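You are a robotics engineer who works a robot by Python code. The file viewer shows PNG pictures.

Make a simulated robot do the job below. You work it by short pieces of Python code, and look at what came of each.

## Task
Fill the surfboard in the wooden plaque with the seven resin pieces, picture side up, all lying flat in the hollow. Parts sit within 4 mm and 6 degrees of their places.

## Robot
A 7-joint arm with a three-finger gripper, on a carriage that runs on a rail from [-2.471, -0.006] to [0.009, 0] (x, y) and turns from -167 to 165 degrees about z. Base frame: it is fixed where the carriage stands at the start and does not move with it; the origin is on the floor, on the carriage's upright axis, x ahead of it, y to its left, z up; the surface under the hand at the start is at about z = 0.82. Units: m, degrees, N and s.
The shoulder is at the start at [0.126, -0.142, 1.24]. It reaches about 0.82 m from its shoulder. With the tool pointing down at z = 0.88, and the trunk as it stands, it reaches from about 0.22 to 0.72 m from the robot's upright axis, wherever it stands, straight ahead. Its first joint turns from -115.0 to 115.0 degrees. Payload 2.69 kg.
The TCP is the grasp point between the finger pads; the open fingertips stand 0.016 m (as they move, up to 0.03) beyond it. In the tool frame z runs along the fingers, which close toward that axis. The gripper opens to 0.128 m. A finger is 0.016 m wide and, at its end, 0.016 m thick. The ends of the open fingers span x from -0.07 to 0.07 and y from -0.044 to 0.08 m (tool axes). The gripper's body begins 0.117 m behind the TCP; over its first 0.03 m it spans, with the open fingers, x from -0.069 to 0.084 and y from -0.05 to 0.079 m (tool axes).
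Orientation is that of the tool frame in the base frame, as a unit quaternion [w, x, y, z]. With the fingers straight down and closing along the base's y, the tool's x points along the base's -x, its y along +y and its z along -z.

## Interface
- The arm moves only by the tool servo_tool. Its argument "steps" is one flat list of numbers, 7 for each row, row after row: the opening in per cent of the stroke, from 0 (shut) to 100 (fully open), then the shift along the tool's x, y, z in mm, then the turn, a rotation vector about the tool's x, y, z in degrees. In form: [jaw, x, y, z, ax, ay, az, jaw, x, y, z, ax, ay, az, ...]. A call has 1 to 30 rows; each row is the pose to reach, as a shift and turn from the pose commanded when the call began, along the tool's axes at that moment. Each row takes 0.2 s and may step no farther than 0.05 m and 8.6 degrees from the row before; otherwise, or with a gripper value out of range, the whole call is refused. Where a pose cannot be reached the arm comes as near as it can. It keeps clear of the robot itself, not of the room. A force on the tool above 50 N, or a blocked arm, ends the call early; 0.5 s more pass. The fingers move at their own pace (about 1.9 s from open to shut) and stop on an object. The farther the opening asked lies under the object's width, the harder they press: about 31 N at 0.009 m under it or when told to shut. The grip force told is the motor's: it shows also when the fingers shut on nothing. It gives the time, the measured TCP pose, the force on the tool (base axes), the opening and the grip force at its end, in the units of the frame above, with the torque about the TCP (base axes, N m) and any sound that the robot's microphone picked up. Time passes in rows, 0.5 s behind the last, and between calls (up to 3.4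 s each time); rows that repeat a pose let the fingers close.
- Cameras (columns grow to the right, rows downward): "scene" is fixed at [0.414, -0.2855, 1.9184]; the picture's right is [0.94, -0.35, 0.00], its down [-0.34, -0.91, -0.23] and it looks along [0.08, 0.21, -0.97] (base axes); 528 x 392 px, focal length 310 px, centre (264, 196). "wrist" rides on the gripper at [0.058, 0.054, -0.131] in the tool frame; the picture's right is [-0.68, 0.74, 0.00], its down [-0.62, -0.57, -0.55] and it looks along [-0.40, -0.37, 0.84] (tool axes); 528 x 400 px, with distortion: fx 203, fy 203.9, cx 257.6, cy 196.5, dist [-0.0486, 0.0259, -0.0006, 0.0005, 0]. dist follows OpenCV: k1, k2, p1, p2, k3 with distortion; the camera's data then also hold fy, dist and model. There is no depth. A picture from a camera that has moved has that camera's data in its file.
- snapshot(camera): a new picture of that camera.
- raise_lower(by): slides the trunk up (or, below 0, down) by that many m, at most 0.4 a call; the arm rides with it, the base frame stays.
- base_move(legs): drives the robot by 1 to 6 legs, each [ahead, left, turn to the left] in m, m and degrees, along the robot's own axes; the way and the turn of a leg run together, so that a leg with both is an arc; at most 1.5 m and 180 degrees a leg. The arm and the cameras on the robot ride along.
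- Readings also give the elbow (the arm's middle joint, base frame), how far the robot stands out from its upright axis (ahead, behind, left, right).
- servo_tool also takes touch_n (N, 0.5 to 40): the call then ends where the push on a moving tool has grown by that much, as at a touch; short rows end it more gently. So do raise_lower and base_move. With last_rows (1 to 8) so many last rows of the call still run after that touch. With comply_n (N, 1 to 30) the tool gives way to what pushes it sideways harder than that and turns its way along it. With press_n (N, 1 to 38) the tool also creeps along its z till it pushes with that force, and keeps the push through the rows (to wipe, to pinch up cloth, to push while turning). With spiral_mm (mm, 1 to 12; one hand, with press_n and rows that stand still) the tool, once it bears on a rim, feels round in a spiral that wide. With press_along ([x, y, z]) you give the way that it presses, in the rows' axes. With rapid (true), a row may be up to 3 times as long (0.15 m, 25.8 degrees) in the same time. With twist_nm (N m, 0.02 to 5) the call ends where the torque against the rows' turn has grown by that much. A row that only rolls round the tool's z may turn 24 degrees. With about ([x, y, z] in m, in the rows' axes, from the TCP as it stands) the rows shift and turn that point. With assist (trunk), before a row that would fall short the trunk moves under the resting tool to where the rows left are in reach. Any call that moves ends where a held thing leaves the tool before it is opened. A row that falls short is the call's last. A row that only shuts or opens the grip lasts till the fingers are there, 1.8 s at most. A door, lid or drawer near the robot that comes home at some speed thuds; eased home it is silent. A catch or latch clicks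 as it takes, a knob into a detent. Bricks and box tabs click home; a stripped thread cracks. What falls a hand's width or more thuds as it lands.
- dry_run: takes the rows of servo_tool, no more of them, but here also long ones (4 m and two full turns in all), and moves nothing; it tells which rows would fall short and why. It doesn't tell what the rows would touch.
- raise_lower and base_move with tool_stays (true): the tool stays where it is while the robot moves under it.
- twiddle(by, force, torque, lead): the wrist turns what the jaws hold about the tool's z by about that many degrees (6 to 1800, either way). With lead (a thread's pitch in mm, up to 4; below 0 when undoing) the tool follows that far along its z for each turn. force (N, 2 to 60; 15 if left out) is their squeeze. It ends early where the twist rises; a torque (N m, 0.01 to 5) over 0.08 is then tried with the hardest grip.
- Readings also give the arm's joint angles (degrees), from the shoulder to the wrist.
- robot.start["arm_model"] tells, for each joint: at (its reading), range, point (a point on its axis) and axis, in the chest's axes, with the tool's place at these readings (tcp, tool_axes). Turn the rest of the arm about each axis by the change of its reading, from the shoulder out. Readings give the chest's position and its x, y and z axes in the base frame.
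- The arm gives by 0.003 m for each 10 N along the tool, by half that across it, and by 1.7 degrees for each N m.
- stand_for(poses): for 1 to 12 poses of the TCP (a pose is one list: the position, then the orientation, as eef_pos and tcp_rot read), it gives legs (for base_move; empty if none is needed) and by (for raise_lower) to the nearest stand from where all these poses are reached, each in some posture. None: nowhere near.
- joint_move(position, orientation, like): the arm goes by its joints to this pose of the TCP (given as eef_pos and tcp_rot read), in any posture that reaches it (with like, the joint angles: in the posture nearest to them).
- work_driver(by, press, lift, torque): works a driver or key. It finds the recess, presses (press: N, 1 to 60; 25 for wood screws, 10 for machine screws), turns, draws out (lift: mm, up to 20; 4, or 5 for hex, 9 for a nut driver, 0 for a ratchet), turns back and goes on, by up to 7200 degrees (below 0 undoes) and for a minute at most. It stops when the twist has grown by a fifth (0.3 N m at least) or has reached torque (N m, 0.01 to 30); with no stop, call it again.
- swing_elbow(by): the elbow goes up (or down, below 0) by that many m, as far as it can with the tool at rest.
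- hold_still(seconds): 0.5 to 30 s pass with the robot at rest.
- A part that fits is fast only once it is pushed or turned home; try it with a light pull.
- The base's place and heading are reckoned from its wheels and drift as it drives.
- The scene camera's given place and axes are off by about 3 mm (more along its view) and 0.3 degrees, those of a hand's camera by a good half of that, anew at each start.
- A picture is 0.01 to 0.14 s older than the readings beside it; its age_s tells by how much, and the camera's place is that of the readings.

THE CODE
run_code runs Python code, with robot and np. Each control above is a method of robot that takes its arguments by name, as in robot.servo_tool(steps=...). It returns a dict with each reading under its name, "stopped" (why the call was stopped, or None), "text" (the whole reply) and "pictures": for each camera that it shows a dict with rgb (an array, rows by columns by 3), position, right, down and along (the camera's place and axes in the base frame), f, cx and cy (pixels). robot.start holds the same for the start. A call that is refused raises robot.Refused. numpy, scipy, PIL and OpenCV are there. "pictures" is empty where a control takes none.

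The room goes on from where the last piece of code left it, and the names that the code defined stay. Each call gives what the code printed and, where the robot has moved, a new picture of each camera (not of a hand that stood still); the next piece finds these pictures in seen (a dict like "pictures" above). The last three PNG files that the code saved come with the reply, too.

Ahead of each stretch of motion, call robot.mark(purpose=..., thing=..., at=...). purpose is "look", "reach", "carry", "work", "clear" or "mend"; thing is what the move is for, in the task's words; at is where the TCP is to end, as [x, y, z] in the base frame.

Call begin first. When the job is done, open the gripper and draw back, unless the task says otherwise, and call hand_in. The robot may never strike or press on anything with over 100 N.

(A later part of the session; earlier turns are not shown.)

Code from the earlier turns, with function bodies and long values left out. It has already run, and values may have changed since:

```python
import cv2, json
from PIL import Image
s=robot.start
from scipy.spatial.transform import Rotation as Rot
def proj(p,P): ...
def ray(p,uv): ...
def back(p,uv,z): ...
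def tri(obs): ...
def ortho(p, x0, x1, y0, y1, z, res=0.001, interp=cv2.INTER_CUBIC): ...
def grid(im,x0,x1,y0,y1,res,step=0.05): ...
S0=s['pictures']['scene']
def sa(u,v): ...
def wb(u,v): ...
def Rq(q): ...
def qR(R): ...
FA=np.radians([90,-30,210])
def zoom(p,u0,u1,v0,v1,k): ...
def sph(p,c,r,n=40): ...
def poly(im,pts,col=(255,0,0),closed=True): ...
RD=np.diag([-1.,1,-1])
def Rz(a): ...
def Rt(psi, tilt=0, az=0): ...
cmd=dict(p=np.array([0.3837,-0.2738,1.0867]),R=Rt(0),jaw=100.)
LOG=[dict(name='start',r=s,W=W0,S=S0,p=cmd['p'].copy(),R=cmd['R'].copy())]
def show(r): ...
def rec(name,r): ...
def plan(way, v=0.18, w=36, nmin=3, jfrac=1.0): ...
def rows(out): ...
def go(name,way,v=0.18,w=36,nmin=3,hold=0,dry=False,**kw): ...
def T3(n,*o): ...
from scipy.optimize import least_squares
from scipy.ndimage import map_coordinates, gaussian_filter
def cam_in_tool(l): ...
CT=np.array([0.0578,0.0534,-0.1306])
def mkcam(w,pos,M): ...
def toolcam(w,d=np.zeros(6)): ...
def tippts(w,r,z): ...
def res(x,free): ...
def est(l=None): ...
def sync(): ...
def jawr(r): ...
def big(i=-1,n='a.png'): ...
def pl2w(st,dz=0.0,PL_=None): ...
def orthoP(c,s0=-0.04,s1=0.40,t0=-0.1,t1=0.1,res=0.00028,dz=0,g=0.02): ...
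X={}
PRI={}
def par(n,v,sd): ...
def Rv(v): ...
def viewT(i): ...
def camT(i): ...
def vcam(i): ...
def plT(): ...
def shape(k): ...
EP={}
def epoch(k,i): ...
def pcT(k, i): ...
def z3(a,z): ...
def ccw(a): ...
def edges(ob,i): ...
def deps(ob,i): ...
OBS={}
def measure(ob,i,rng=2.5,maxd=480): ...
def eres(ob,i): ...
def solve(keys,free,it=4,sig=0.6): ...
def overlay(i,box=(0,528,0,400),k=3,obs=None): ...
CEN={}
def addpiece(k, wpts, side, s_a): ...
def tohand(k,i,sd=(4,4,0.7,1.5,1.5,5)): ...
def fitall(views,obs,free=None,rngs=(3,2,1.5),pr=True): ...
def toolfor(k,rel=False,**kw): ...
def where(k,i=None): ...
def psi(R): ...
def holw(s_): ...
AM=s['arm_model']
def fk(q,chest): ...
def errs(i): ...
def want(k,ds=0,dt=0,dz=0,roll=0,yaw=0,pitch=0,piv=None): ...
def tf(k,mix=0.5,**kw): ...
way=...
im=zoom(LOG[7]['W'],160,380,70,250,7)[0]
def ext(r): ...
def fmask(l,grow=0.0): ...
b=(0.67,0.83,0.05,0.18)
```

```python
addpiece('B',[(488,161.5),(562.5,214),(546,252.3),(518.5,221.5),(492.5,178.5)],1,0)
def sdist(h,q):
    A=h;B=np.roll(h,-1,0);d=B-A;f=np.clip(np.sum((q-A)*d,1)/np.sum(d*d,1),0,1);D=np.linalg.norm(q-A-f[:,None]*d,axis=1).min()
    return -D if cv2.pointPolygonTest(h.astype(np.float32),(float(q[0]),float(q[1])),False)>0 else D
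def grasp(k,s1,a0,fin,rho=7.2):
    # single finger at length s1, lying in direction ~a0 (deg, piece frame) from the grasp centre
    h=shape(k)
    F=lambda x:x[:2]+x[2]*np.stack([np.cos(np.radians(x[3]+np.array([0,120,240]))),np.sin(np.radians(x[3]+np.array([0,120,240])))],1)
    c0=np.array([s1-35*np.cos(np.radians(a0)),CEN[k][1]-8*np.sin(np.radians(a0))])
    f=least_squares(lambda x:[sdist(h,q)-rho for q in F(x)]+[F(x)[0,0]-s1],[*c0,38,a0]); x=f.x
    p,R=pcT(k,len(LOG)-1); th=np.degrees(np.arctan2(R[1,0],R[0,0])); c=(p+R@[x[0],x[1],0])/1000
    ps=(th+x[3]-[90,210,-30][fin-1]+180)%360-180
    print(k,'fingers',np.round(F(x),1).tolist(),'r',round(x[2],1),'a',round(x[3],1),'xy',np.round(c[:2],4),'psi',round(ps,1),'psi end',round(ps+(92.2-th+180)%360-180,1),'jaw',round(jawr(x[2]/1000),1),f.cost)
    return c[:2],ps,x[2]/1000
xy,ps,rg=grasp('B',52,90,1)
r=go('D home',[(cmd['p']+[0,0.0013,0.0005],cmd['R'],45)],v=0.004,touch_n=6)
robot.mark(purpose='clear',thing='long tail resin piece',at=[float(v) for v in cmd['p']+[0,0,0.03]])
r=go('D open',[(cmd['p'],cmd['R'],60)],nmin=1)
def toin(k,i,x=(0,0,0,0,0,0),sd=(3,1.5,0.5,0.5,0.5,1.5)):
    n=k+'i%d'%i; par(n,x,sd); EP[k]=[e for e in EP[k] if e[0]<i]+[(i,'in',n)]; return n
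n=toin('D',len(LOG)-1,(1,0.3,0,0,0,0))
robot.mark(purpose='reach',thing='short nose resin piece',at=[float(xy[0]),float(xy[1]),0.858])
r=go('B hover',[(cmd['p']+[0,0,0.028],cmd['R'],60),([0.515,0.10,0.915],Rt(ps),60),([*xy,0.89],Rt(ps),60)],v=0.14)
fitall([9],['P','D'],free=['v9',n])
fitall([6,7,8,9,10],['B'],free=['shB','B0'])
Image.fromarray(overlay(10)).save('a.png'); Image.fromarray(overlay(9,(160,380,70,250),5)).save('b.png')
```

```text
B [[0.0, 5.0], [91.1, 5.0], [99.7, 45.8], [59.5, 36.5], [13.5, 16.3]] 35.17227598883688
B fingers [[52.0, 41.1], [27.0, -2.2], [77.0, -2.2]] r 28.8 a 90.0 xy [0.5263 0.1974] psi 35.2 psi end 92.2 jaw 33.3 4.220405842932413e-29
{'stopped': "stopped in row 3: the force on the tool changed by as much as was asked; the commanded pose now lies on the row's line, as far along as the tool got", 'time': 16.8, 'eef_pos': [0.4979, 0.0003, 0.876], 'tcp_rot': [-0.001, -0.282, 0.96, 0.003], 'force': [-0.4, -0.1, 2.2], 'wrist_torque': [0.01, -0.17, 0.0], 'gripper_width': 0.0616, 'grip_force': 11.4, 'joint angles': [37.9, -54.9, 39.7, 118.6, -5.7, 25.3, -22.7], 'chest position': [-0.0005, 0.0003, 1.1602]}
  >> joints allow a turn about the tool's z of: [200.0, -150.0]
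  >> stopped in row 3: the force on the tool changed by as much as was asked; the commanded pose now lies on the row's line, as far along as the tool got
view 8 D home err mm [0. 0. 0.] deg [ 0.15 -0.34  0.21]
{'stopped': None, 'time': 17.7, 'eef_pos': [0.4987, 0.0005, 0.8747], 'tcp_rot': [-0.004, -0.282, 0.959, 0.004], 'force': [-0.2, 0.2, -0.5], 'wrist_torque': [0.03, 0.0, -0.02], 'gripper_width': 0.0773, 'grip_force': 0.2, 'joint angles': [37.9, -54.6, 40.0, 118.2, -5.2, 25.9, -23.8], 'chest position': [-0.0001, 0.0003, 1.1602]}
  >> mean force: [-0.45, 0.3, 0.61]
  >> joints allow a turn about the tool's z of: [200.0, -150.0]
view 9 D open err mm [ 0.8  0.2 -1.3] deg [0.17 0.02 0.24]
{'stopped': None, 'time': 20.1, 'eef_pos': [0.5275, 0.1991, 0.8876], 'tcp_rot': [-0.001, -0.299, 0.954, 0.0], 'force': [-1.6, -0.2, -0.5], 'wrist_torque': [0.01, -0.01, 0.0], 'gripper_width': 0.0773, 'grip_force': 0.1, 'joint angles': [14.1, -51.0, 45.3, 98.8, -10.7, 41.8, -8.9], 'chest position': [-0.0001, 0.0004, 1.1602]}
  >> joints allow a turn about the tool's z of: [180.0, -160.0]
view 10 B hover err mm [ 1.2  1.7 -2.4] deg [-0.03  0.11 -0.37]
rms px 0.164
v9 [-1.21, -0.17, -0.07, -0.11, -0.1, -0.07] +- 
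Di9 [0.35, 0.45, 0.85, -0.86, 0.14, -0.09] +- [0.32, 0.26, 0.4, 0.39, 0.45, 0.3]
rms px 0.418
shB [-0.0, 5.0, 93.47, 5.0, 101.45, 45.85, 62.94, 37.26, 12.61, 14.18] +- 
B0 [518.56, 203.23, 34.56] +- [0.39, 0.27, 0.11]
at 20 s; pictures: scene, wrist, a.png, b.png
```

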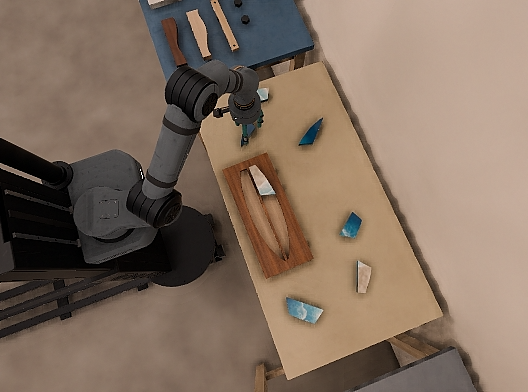

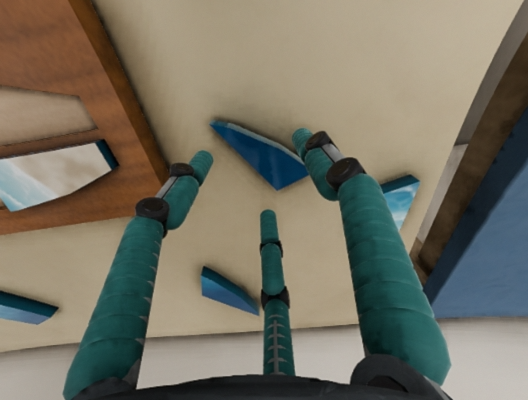

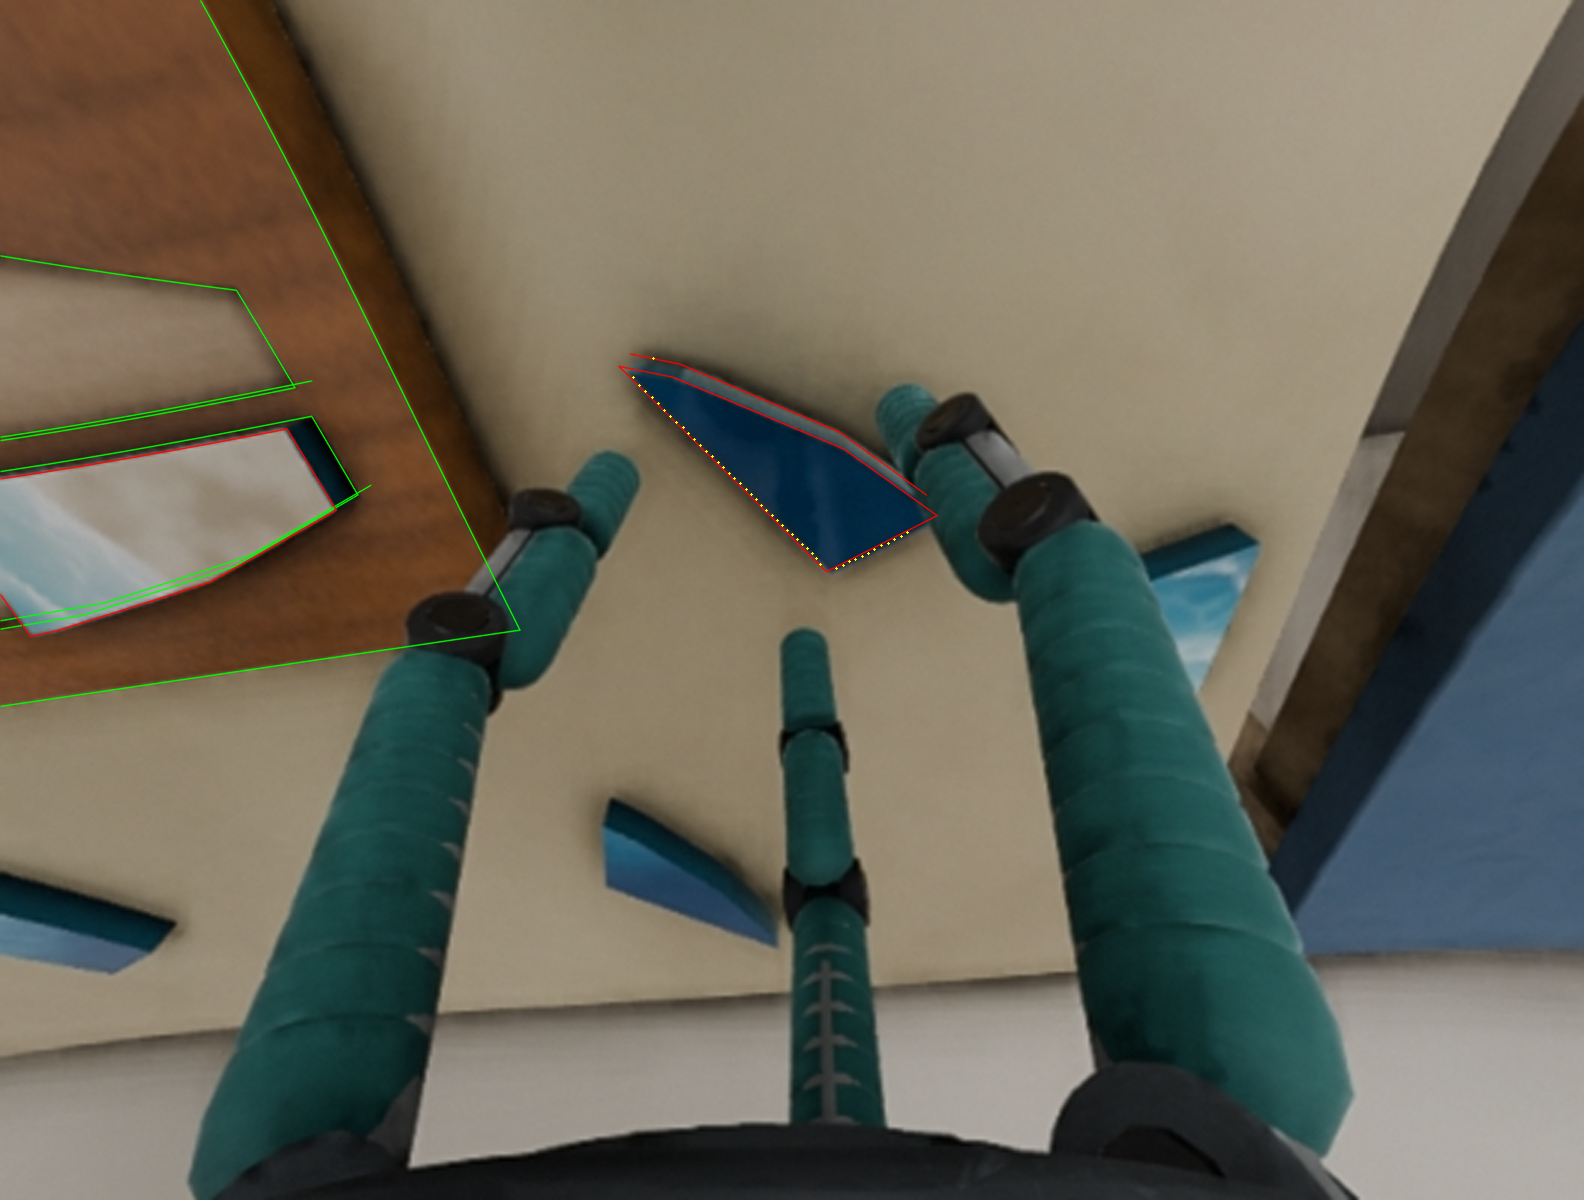

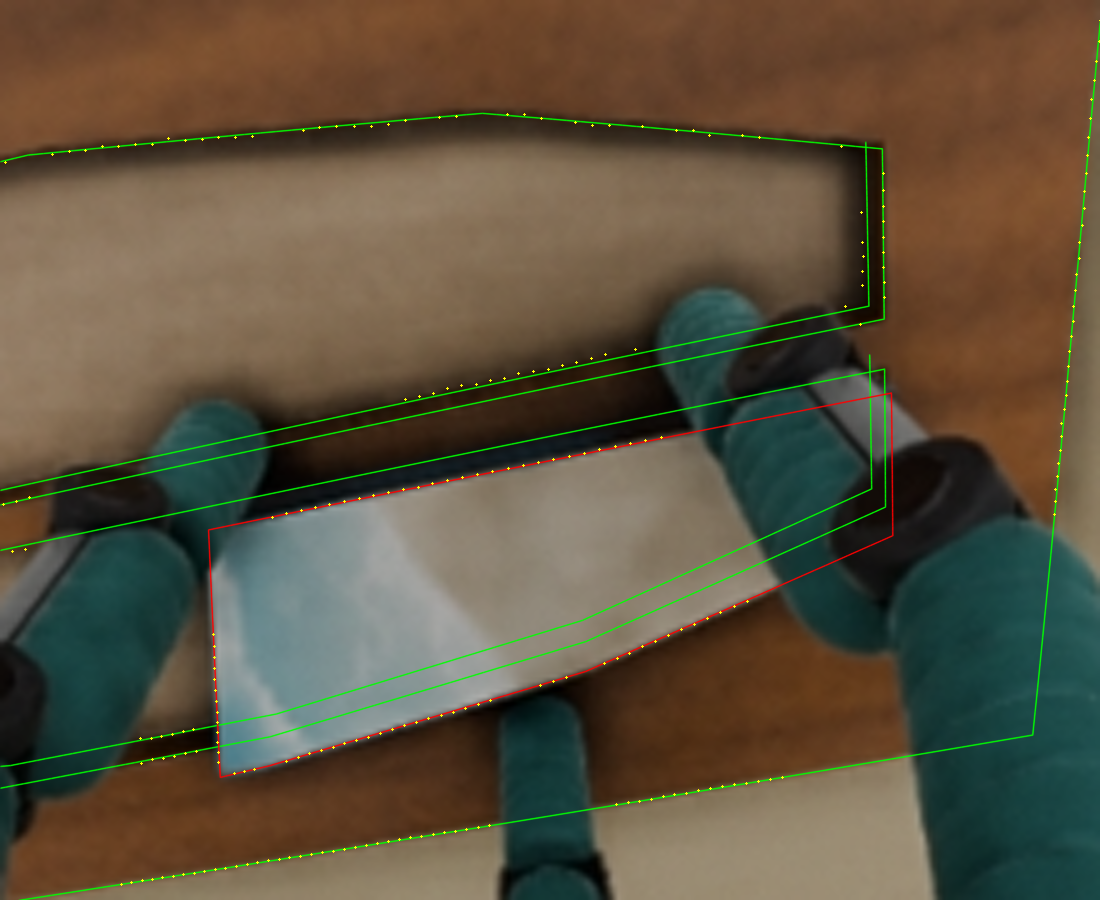

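```python
PLE=[(0,'pl')]
def pln(i=None):
    i=len(LOG)-1 if i is None else i
    return [e for e in PLE if e[0]<=i][-1][1]
def plT(i=None): x=X[pln(i)]; return np.r_[x[:2],X['pl'][2]],Rv([0,0,x[3]])
def newpl(i): n='pl%d'%i; par(n,X[pln(i)],[2,2,0.01,0.5]); PLE.append((i,n)); return n
def pcT(k,i):
    _,kind,n=epoch(k,i); x=X[n]; c=np.r_[CEN[k],0]
    if kind=='table': R=Rv([0,0,x[2]]); return np.array([x[0],x[1],X['hz'][0]+X['hz'][1]])-R@c,R
    if kind=='hand':
        p,Rt_=viewT(i); R=RD@Rv([0,0,x[5]])@Rv([x[3],x[4],0]); return p+Rt_@(x[:3]-R@c),Rt_@R
    if kind=='in':
        p,Rp=plT(i); R=Rv([0,0,x[5]])@Rv([x[3],x[4],0]); return p+Rp@(c+x[:3]+[0,0,X['hz'][1]-X['hz'][2]]-R@c),Rp@R
def edges(ob,i):
    if ob=='P':
        p,R=plT(i); h=X['hol'].reshape(-1,2); h=np.vstack([h,[h[-1,0],h[0,1]]]); a,b,w=X['box']
        bx=np.array([(a,-w),(b,-w),(b,w),(a,w)]); h2=(h*[1,-1])[::-1]
        L=[z3(h,0),z3(h2,0),z3(bx,0),z3(h,-X['hz'][2]),z3(h2,-X['hz'][2])]; low=[0,0,0,1,1]
    else:
        p,R=pcT(ob,i); h=shape(ob); h=h if ccw(h) else h[::-1]; L=[z3(h,0),z3(h,-X['hz'][1])]; low=[0,1]
    A=np.vstack(L)@R.T+p; B=np.vstack([np.roll(a,-1,0) for a in L])@R.T+p
    return A,B,np.concatenate([[w]*len(a) for a,w in zip(L,low)]),R[:,2]
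def deps(ob,i): return list(dict.fromkeys(['cam','v%d'%i,'hz']+(['pl',pln(i),'hol','box'] if ob=='P' else ['sh'+ob,epoch(ob,i)[2]]+(['pl',pln(i)] if epoch(ob,i)[1]=='in' else []))))
def measure(ob,i,rng=2.5,maxd=480):
    c=vcam(i); m=fmask(LOG[i]).copy(); img=c['rgb'].astype(float); C=c['position']*1000
    A,B,low,up=edges(ob,i); out=[]; zr=plT(i)[0][2]
    others=[edges(k,i) for k in EP if k!=ob and epoch(k,i)]
    def overpl(A_):
        q=(A_.mean(0)-plT(i)[0])@plT(i)[1]; return -20<q[0]<380 and abs(q[1])<80
    for e,(a,b) in enumerate(zip(A,B)):
        n=np.cross(b-a,up); n/=np.linalg.norm(n); vis=(C-a)@n>0
        if low[e] and (not vis or (ob!='P' and overpl(A) and min(a[2],b[2])<zr+1)): continue
        N=int(np.linalg.norm(b-a)/2.0)+1; f=(np.arange(N)+.5)/N; P=a+f[:,None]*(b-a)
        d=P-C; ok=(d@c['along']>0.45*np.linalg.norm(d,axis=1))&(np.linalg.norm(d,axis=1)<maxd); P=P[ok]
        if not len(P): continue
        uv=proj(c,P/1000); tg=proj(c,(P+(b-a)*1e-3)/1000)-uv; tg/=np.linalg.norm(tg,axis=1)[:,None]; nn=np.c_[-tg[:,1],tg[:,0]]
        nn*=np.sign(np.sum((proj(c,(P+n*0.1)/1000)-uv)*nn,1))[:,None]
        H=(8.5 if epoch(ob,i)[1]=='in' else 16) if ob!='P' else (24 if 18<=e<22 else X['hz'][2])
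        band=np.abs(np.sum((proj(c,(P+up*H*(1 if low[e] else -1))/1000)-uv)*nn,1))
        ok=(uv[:,0]>5)&(uv[:,0]<522)&(uv[:,1]>5)&(uv[:,1]<394)&(np.linalg.norm(uv-proj(c,a/1000),axis=1)>2)&(np.linalg.norm(uv-proj(c,b/1000),axis=1)>2)
        if low[e]: ok&=band>3
        elif vis and ob!='P': ok&=(band>2.2)|(band<0.4)
        for A2,B2,l2,u2 in others:
            if np.min((A2-C)@c['along']/np.linalg.norm(A2-C,axis=1))<0.3: continue
            A3=A2.copy(); A3[:,2]=np.maximum(A3[:,2],P[0,2]); hull=cv2.convexHull(proj(c,A3/1000).astype(np.float32)); ztop=A2[:,2].max()
            for j in np.where(ok)[0]:
                if P[j,2]<ztop-2.5 and cv2.pointPolygonTest(hull,(float(uv[j,0]),float(uv[j,1])),True)>-3: ok[j]=False
        last=None
        for j in np.where(ok)[0]:
            if m[int(round(uv[j,1])),int(round(uv[j,0]))]: continue
            if last is not None and np.linalg.norm(uv[j]-last)<1.8: continue
            last=uv[j]
            s_=np.arange(-rng-0.75,rng+0.76,0.125); q=uv[j]+s_[:,None,None]*nn[j]+np.array([-.8,0,.8])[None,:,None]*tg[j]
            col=np.stack([map_coordinates(img[...,k],[q[...,1],q[...,0]],order=1).mean(1) for k in range(3)],1)
            g=col[12:]-col[:-12]; ss=s_[6:-6]
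            if ob=='P': sc=(g.mean(1) if low[e] else -(g[:,0]-g[:,2]) if vis else -(g[:,0]-1.25*g[:,1]))
            else:
                dark=col[:4,0].mean()<50
                if low[e]: sc=g[:,0]
                elif vis: sc=np.linalg.norm(g,axis=1)
                else: sc=(g[:,0]-0.5*g[:,2]) if dark else -(g[:,2]-0.5*g[:,0])
            k=np.argmax(sc)
            if sc[k]<7 or k in(0,len(sc)-1): continue
            w_=np.clip(sc-0.75*sc[k],0,None)*(np.abs(ss-ss[k])<1); out.append((e,*(uv[j]+nn[j]*(w_@ss/w_.sum())),0.4 if low[e] else 1))
    if len(out)>3:
        o=np.array(out); d=ray(mkcam(c,np.zeros(3),np.eye(3)),o[:,1:3]); OBS[ob,i]=(o[:,0].astype(int),o[:,1:3],d,o[:,3])
    else: OBS.pop((ob,i),None)
newpl(8)
X['shB'][:]=PRI['shB'][0]; X['B0'][:]=PRI['B0'][0]
for i in range(11): viewT(i); PRI['v%d'%i][1][:3]=0.6
fitall(range(11),['P','D','B'])
for i in range(7,11): errs(i)
h=shape('B'); print(np.round(holw(h[2:,0])-X['hol'][1]-(np.abs(h[2:,1])-5),2))
Image.fromarray(np.vstack([overlay(10,(190,330,105,200),8),zoom(LOG[10]['W'],190,330,105,200,8)[0]])).save('a.png')
```

```text
rms px 0.141
B0 [520.78, 205.41, 35.13] +- [0.63, 0.53, 0.12]
D0 [694.56, -18.01, 20.6] +- [0.47, 0.48, 0.14]
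Dh5 [-15.15, -9.81, 20.78, -0.35, 0.04, 59.77] +- [0.59, 0.56, 0.63, 0.5, 0.83, 0.41]
Di9 [0.61, 0.75, 0.52, -0.61, -0.08, 0.03] +- [0.45, 0.19, 0.35, 0.39, 0.22, 0.17]
box [-29.0, 386.98, 87.83] +- [0.01, 0.45, 0.1]
cam [-0.27, 0.34, 1.71, 0.05, -0.26, -0.04] +- [0.49, 0.42, 0.77, 0.04, 0.04, 0.07]
hol [-1.49, 4.14, 14.65, 15.89, 60.78, 36.86, 115.98, 49.86, 172.38, 55.61, 235.83, 54.64, 301.68, 45.56, 357.17, 29.31] +- 
hz [819.54, 16.95, 7.57] +- [0.83, 0.32, 0.07]
pl [493.9, -287.89, 844.1, 92.2] +- [0.47, 0.44, 0.78, 0.07]
pl8 [494.3, -287.83, 844.26, 92.24] +- [0.65, 0.45, 0.01, 0.09]
shB [-0.0, 5.0, 92.34, 5.0, 101.14, 46.17, 60.96, 36.67, 14.92, 16.18] +- 
shD [243.0, -5.0, 354.55, -5.0, 354.78, -30.3, 299.73, -46.33, 236.83, -55.03, 226.47, -55.65] +- 
v0 [-0.37, 0.02, 0.37, 0.03, -0.0, 0.07] +- 
v1 [0.59, 0.15, 0.45, -0.02, -0.11, 0.04] +- 
v10 [0.27, -0.32, 0.16, -0.06, 0.0, 0.08] +- 
v2 [-0.17, -0.33, 0.0, 0.04, -0.09, -0.02] +- 
v3 [-0.47, -0.31, 0.41, 0.04, 0.02, 0.07] +- 
v4 [0.16, 0.45, -0.22, 0.11, -0.04, 0.02] +- 
v5 [0.31, -0.17, -0.16, 0.14, -0.04, -0.02] +- 
v6 [0.41, -0.45, -0.67, -0.09, -0.14, -0.09] +- 
v7 [-0.15, 1.11, 0.03, 0.01, -0.08, -0.09] +- 
v8 [-0.04, 0.32, -0.34, -0.08, -0.0, -0.05] +- 
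v9 [-0.66, -0.49, 0.01, -0.06, -0.06, 0.0] +- 
7 D in [-0.  -2.8  0.9] [ 1.5 -2.7  0.4] [ 0.6 -1.2  0.4] [ 0.6 -1.6  0.6]
8 D home [0. 0. 0.] [-0.5 -0.  -0. ] [-0.8  0.8 -0.9] [-0.3  0.3 -0.3]
9 D open [ 0.8  0.2 -1.3] [ 0.2  1.2 -1.5] [-0.8  0.2 -1.8] [-0.2  0.2 -1.4]
10 B hover [ 1.2  1.7 -2.4] [ 0.1 -0.1 -1.2] [ 0.3  1.3 -1. ] [ 0.9  0.5 -1.6]
[1.06 1.1  0.69]
at 20 s; pictures: a.png
```

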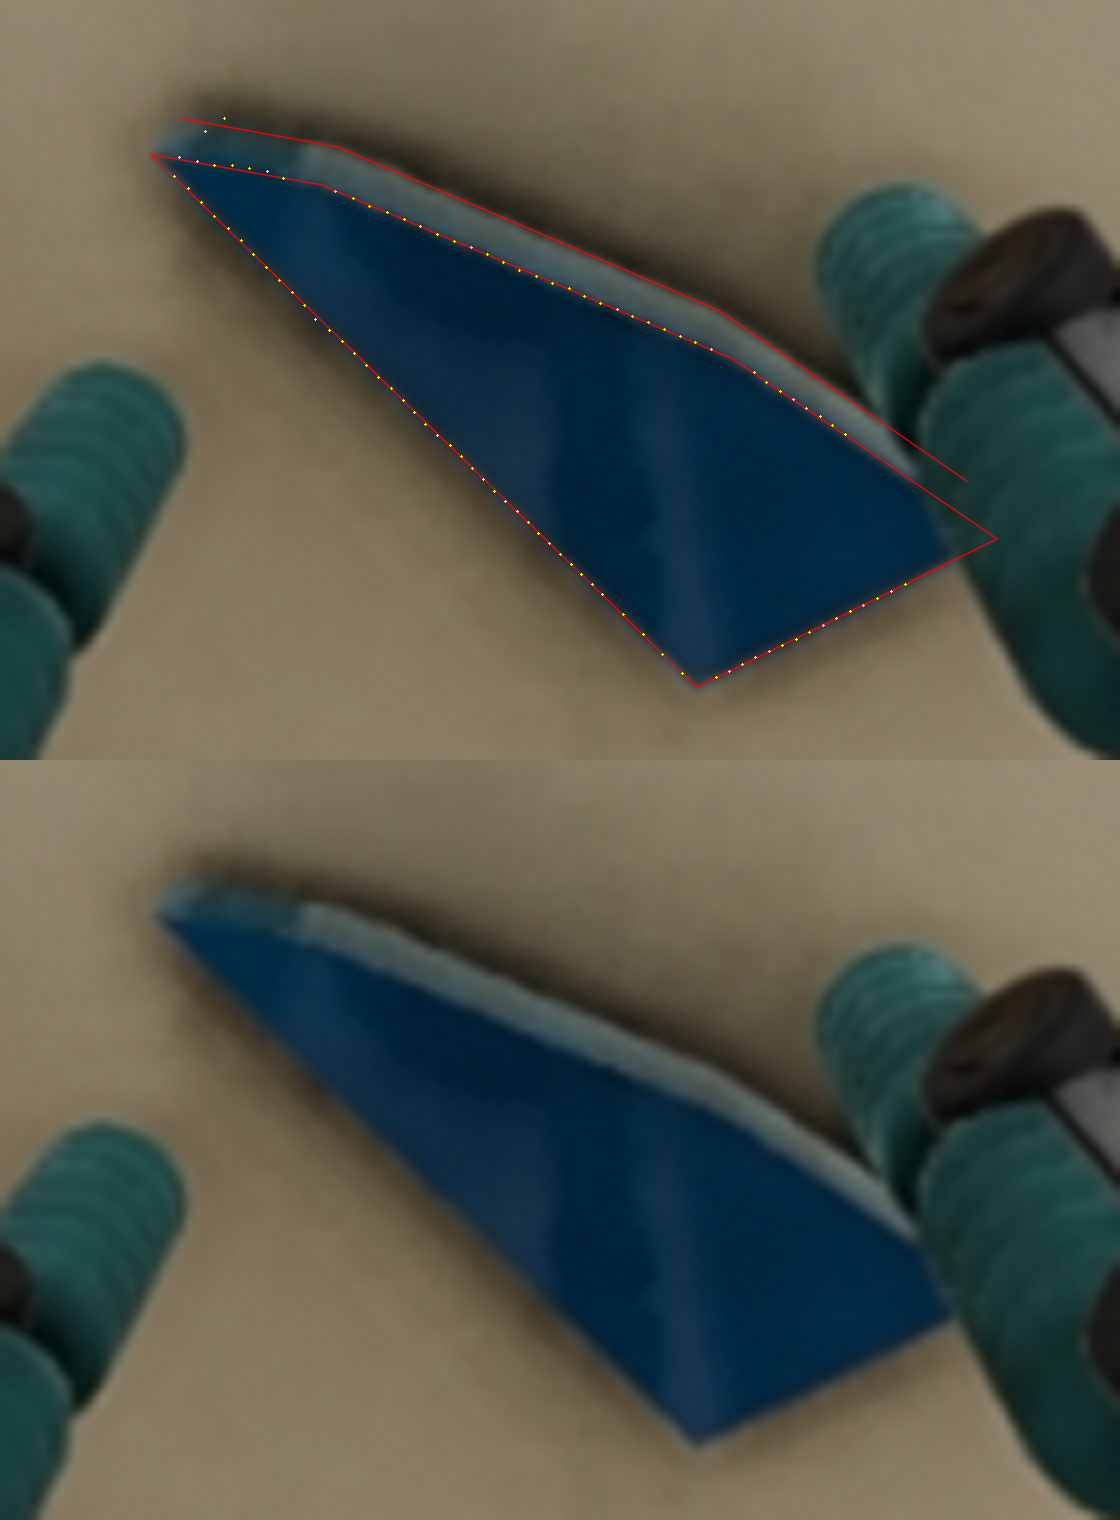

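```python
X['hz'][:2]=[820.5,16]; PRI['hz'][1][1]=0.03
xy,ps,rg=grasp('B',53,90,1)
r=go('B down',[([*xy,0.858],Rt(ps),50)],v=0.05,touch_n=5)
if not r['stopped']:
    r=go('B grip',[(cmd['p'],cmd['R'],jawr(rg)-3.8)],nmin=1)
i=len(LOG)-1; viewT(i-1); n=tohand('B',i); fitall([i],['P','D','B'],free=['v%d'%i,n])
Image.fromarray(overlay(i,(170,350,105,240),8)).save('a.png')
```

```text
B fingers [[53.0, 41.0], [28.1, -2.2], [77.9, -2.2]] r 28.8 a 90.0 xy [0.5264 0.1978] psi 35.1 psi end 92.2 jaw 33.2 3.4120995163977034e-26
{'stopped': None, 'time': 22.1, 'eef_pos': [0.5267, 0.1978, 0.8568], 'tcp_rot': [0.001, -0.303, 0.953, 0.001], 'force': [-0.6, -0.5, -0.6], 'wrist_torque': [0.0, -0.01, 0.04], 'gripper_width': 0.0639, 'grip_force': 0.0, 'joint angles': [14.5, -51.5, 50.0, 98.7, -9.2, 36.3, -7.7], 'chest position': [-0.0001, 0.0003, 1.1602]}
  >> joints allow a turn about the tool's z of: [180.0, -160.0]
view 11 B down err mm [ 0.3  0.  -1.2] deg [ 0.14 -0.07  0.14]
{'stopped': None, 'time': 23.6, 'eef_pos': [0.5267, 0.1978, 0.8567], 'tcp_rot': [0.001, -0.303, 0.953, 0.001], 'force': [-0.8, 0.6, 0.2], 'wrist_torque': [-0.01, 0.02, -0.03], 'gripper_width': 0.0445, 'grip_force': 18.6, 'joint angles': [14.5, -51.5, 50.0, 98.7, -9.2, 36.2, -7.7], 'chest position': [-0.0001, 0.0003, 1.1602]}
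  >> mean force: [0.08, 0.04, -0.11]
  >> joints allow a turn about the tool's z of: [180.0, -160.0]
view 12 B grip err mm [ 0.3  0.  -1.3] deg [ 0.14 -0.07  0.14]
rms px 0.163
v12 [-0.9, -0.25, -0.21, -0.13, -0.03, 0.03] +- 
Bh12 [-0.02, 9.46, 20.1, -0.28, 0.06, -0.43] +- [0.38, 0.28, 0.63, 1.11, 1.09, 0.52]
at 24 s; pictures: scene, wrist, a.png
```

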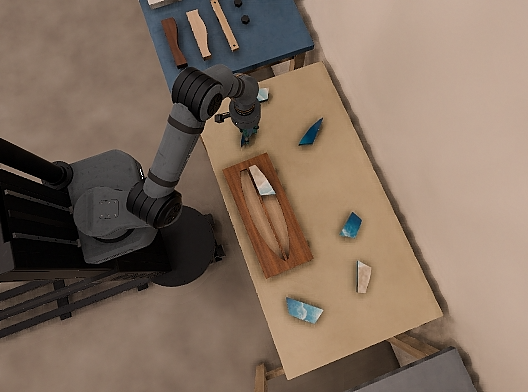

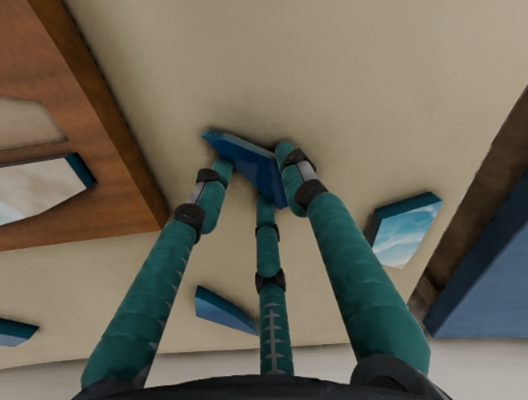

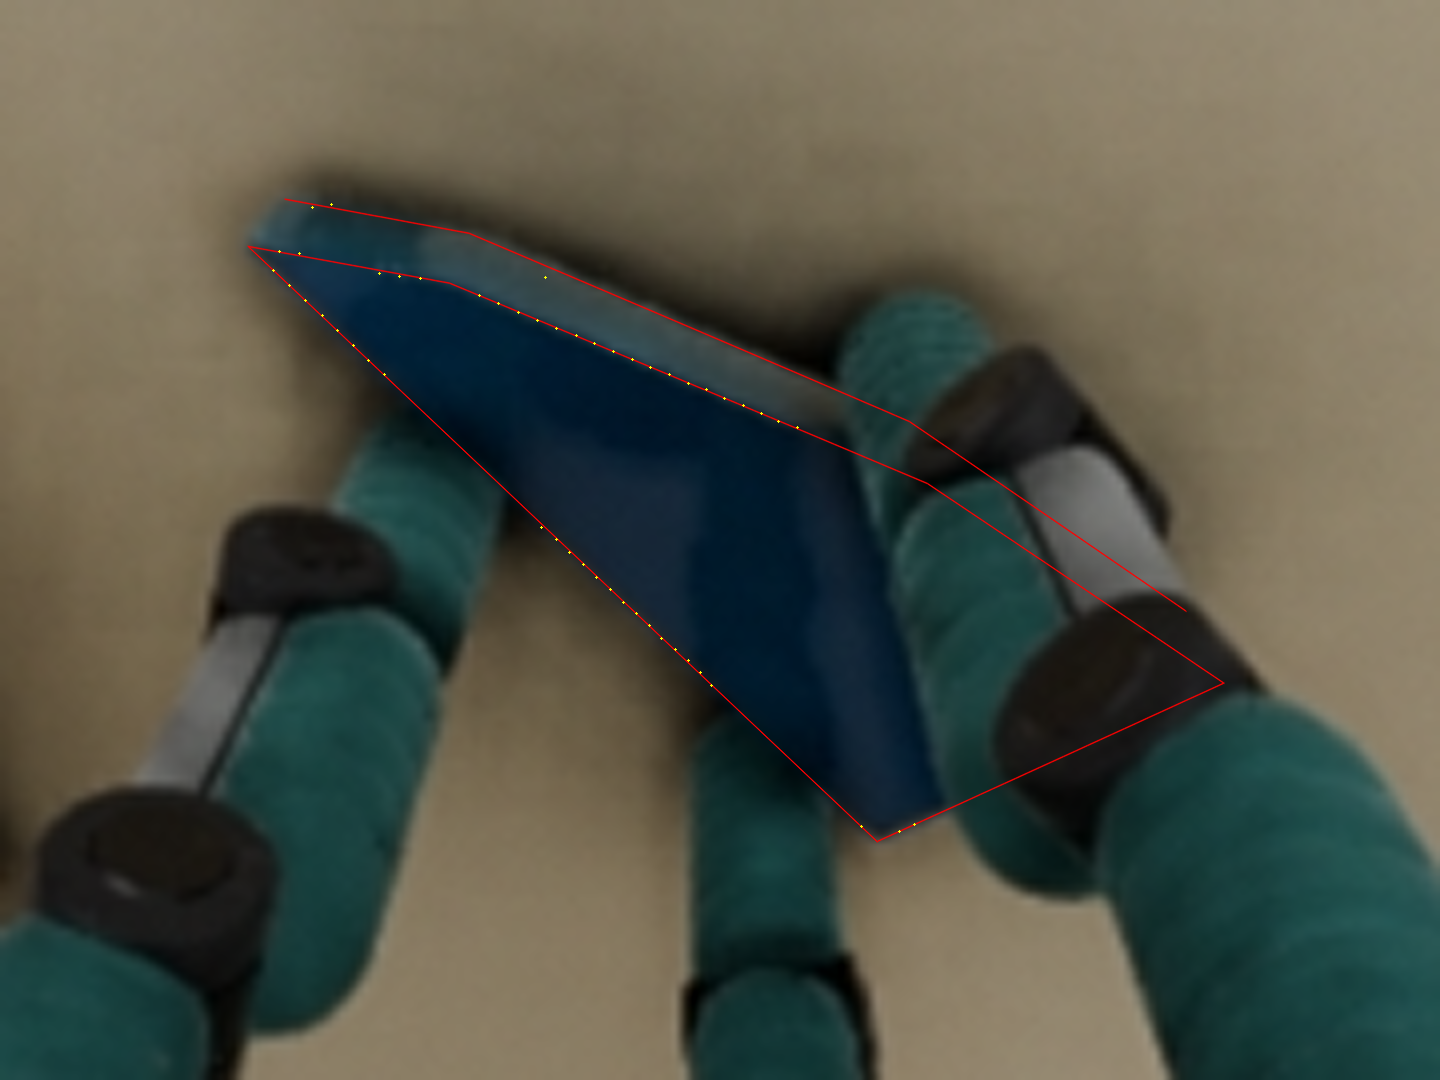

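```python
p,R=toolfor('B',ds=10,dt=0.8,dz=13); R=Rt(psi(R)); print(p,psi(R)); j=cmd['jaw']
robot.mark(purpose='carry',thing='short nose resin piece',at=[float(v) for v in toolfor('B',dz=4)[0]])
c0=cmd['p']
r=go('B carry',[(c0+[0,-0.002,0.04],cmd['R'],j),(c0+[-0.008,-0.06,0.068],Rt(45),j),(p+[0,0.04,0.025],R,j),(p+[0,0.003,0.005],R,j),(p,R,j)],v=0.17,hold=1)
i=len(LOG)-1; fitall([i],['P','B'],free=['v%d'%i,n]); print(where('B')); errs(i)
Image.fromarray(overlay(i)).save('a.png')
```

```text
[ 0.47889028 -0.22559837  0.88558214] 92.67586036167476
{'stopped': None, 'time': 27.5, 'eef_pos': [0.4799, -0.2246, 0.8834], 'tcp_rot': [0.002, 0.721, -0.692, 0.001], 'force': [0.1, 0.7, 0.3], 'wrist_torque': [-0.03, 0.01, -0.02], 'gripper_width': 0.0445, 'grip_force': 18.3, 'joint angles': [59.7, -45.2, 40.6, 112.3, -8.6, 31.4, -114.4], 'chest position': [-0.0, 0.0004, 1.1601]}
  >> joints allow a turn about the tool's z of: [300.0, -50.0]
view 13 B carry err mm [ 1.   1.  -2.2] deg [-0.25  0.08 -0.32]
rms px 0.162
v13 [1.66, -1.41, -0.24, -0.0, -0.07, 0.12] +- 
Bh12 [0.42, 9.5, 19.93, 0.2, -0.51, -0.21] +- [0.37, 0.28, 0.64, 1.13, 1.1, 0.54]
(array([ 8.42, -1.15, 11.57]), array([ 0.17, -0.28,  0.02]))
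13 B carry [ 1.   1.  -2.2] [-0.5 -0.2 -0.4] [-0.2  1.3 -1.8] [ 1.9 -1.  -1.5]
at 28 s; pictures: scene, wrist, a.png
```

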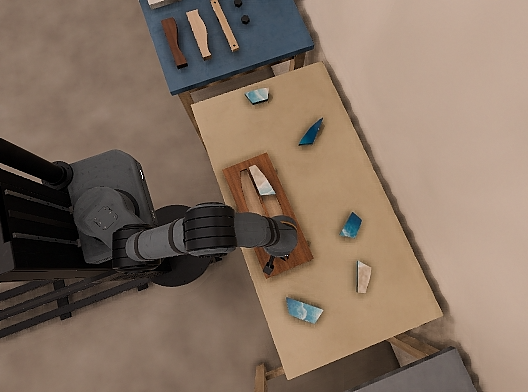

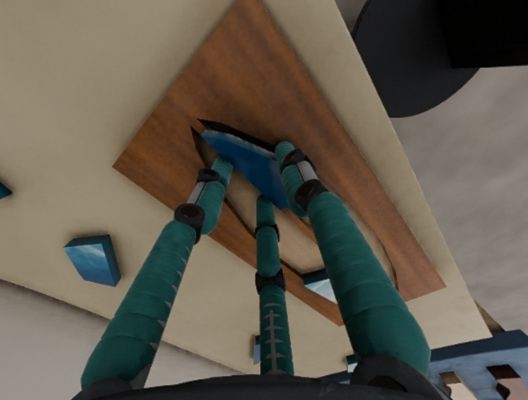

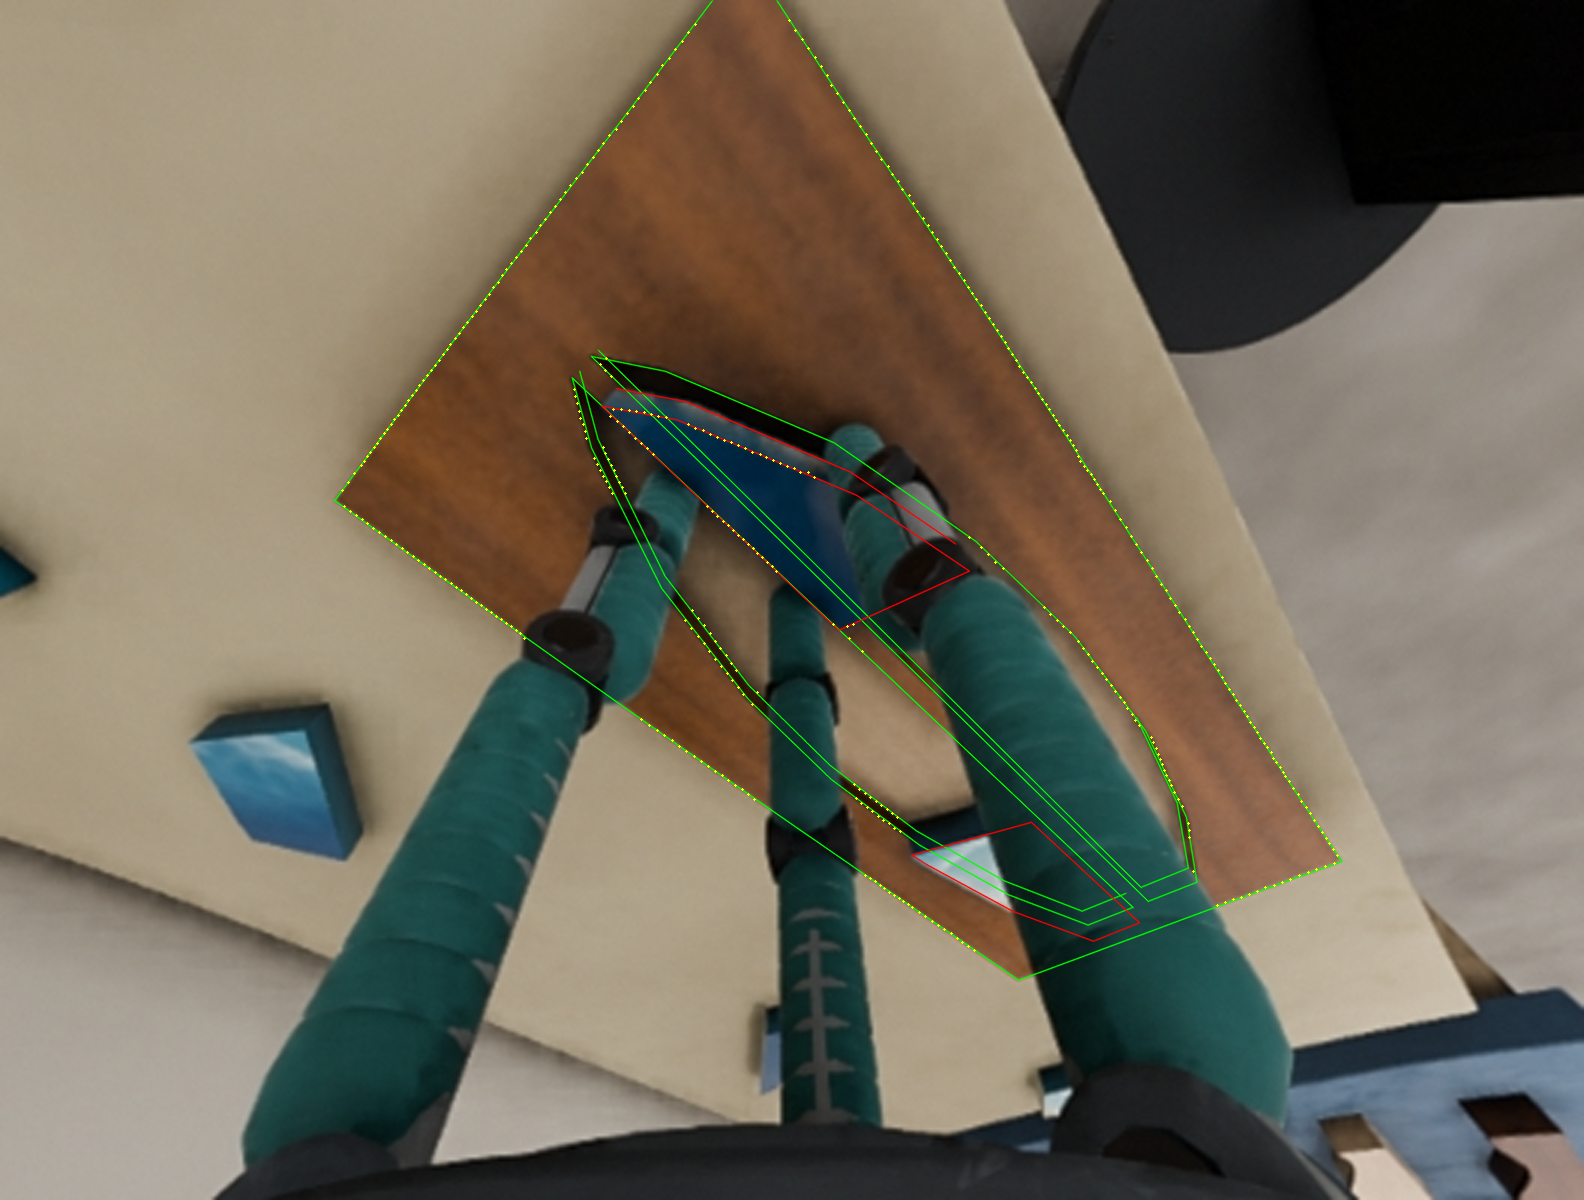

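```python
def rerr(i=-1):
    l=LOG[i];w=l['W'];R=est(l)[1]
    return (np.array(l['r']['eef_pos'])+w['position']-R@CT+fk(l['r']['joint angles'],np.array(l['r']['chest position']))[0])/3-l['p']
def tf(k,al=0.6,**kw):
    p,R=toolfor(k,**kw); p2,R2=toolfor(k,rel=True,**kw)
    return p2+al*rerr(),Rot.from_matrix([R,R2]).mean(weights=[al+1e-9,1-al+1e-9]).as_matrix(),cmd['jaw']
def full(pr=('cam','hz','hol')):
    for i in range(len(LOG)): viewT(i); PRI['v%d'%i][1][:3]=0.6
    fitall(range(len(LOG)),['P']+list(EP),rngs=(2,1.5),pr=False)
    for f in list(pr)+[e[1] for e in PLE]+['v%d'%(len(LOG)-1)]+[EP[k][-1][2] for k in EP if EP[k][-1][1]]: print(f,np.round(X[f],2).tolist())
full(); print(where('B'),rerr())
print({i:np.round(X['v%d'%i],1).tolist() for i in range(len(LOG))})
```

```text
cam [0.13, 0.61, 1.84, 0.05, -0.26, 0.02]
hz [820.37, 16.01, 7.56]
hol [-2.53, 4.14, 14.31, 15.93, 60.91, 36.93, 115.75, 49.86, 172.34, 55.62, 235.84, 54.64, 301.51, 45.59, 357.0, 29.32]
pl [493.32, -287.51, 844.0, 92.14]
pl8 [492.9, -287.43, 844.26, 92.09]
v13 [0.67, -0.49, -0.17, -0.01, -0.04, 0.03]
Di9 [0.18, 0.55, 1.16, -0.77, -0.15, 0.02]
Bh12 [0.72, 9.73, 20.07, 0.04, -0.12, -0.39]
(array([ 8.58, -1.17, 11.58]), array([ 0.03,  0.11, -0.09])) [ 0.00010082  0.0007019  -0.00148207]
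{0: [-0.4, 0.1, 0.4, 0.0, -0.0, 0.1], 1: [0.5, 0.3, 0.4, -0.0, -0.1, 0.0], 2: [-0.1, -0.3, 0.1, 0.0, -0.1, -0.0], 3: [-0.5, -0.6, 0.5, 0.0, 0.0, 0.1], 4: [0.1, 0.2, -0.2, 0.1, -0.0, 0.0], 5: [0.3, -0.4, -0.1, 0.1, -0.0, -0.0], 6: [0.6, -0.2, -0.6, -0.1, -0.1, -0.1], 7: [0.1, 1.4, 0.1, 0.0, -0.1, -0.1], 8: [-0.1, 0.6, -0.3, -0.1, -0.0, -0.1], 9: [-0.8, -0.2, 0.1, -0.0, -0.1, -0.1], 10: [0.6, -0.1, 0.4, 0.0, -0.0, 0.0], 11: [-0.5, -0.2, -0.3, -0.1, 0.0, 0.1], 12: [-0.4, -0.2, -0.3, -0.1, 0.0, 0.0], 13: [0.7, -0.5, -0.2, -0.0, -0.0, 0.0]}
at 28 s; pictures: none, as the robot has not moved
```

```python
def go(name,way,v=0.18,w=36,nmin=3,hold=0,dry=False,**kw):
    out=plan(way,v,w,nmin); out+= [out[-1]]*hold; st=rows(out)
    d=robot.dry_run(steps=st)['text']
    if dry or 'every row' not in d:
        print('DRY',len(out),d); 
        if not dry: raise Exception('not in reach')
        return None
    r=robot.servo_tool(steps=st,**kw)
    if r['stopped']:
        import re
        m=re.search(r'row (\d+)',r['stopped']); k=min(int(m.group(1)),len(out))-1 if m else len(out)-1
        pe=(np.array(r['eef_pos'])+fk(r['joint angles'],np.array(r['chest position']))[0])/2
        path=[(cmd['p'],cmd['R'],cmd['jaw'])]+out[:k+1]; best=None
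        for a,b in list(zip(path[:-1],path[1:]))[-3:]:
            for f in np.linspace(0,1,21):
                q=a[0]+f*(b[0]-a[0]); e=np.linalg.norm(q-pe)
                if best is None or e<=best[0]: best=(e,q,Rot.from_rotvec(Rot.from_matrix(b[1]@a[1].T).as_rotvec()*f).as_matrix()@a[1])
        cmd.update(p=best[1],R=best[2],jaw=out[k][2]); print('rows',len(out),'left mm',np.round((out[-1][0]-best[1])*1e3,1))
    else: cmd.update(p=out[-1][0],R=out[-1][1],jaw=out[-1][2])
    show(r); rec(name,r); viewT(len(LOG)-1); PRI['v%d'%(len(LOG)-1)][1][:3]=0.8; return r
def chk(k,box=(160,380,70,250),z=6,obs=None):
    i=len(LOG)-1; fitall([i],obs or ['P',k],free=['v%d'%i,epoch(k,i)[2]]); print(k,'at',where(k)); errs(i)
    Image.fromarray(overlay(i,box,z)).save('a.png')
    im=zoom(LOG[i]['W'],*box,z)[0]; Image.fromarray((255*(im/255.)**0.6).astype(np.uint8)).save('b.png')
way=[tf('B',ds=10,dt=0.7,dz=9),tf('B',ds=9.5,dt=0.7,dz=4.6),tf('B',ds=2,dt=-0.2,dz=4.4),tf('B',ds=-1.2,dt=-0.5,dz=4.4)]
r=go('B in',way,v=0.010,w=8,touch_n=5); chk('B')
```

```text
{'stopped': None, 'time': 30.0, 'eef_pos': [0.4785, -0.2349, 0.8757], 'tcp_rot': [0.001, 0.722, -0.692, 0.001], 'force': [0.9, 1.4, -0.2], 'wrist_torque': [0.05, -0.01, 0.01], 'gripper_width': 0.0445, 'grip_force': 18.2, 'joint angles': [60.2, -44.3, 42.2, 111.4, -8.2, 30.5, -115.8], 'chest position': [-0.0001, 0.0003, 1.1601]}
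  >> joints allow a turn about the tool's z of: [300.0, -50.0]
view 14 B in err mm [-0.1  0.1 -1.8] deg [-0.14  0.03 -0.16]
rms px 0.167
v14 [0.84, -0.25, 0.19, -0.01, -0.01, -0.03] +- 
Bh12 [0.85, 9.88, 19.99, -0.16, -0.31, -0.16] +- [0.39, 0.29, 0.64, 1.17, 1.1, 0.55]
B at (array([-1.36, -0.06,  3.56]), array([-0.24, -0.15,  0.2 ]))
14 B in [-0.1  0.1 -1.8] [-0.4 -0.7 -1.6] [-0.2  1.1 -1.5] [ 0.6 -0.5 -1.5]
at 30 s; pictures: scene, wrist, a.png, b.png
```

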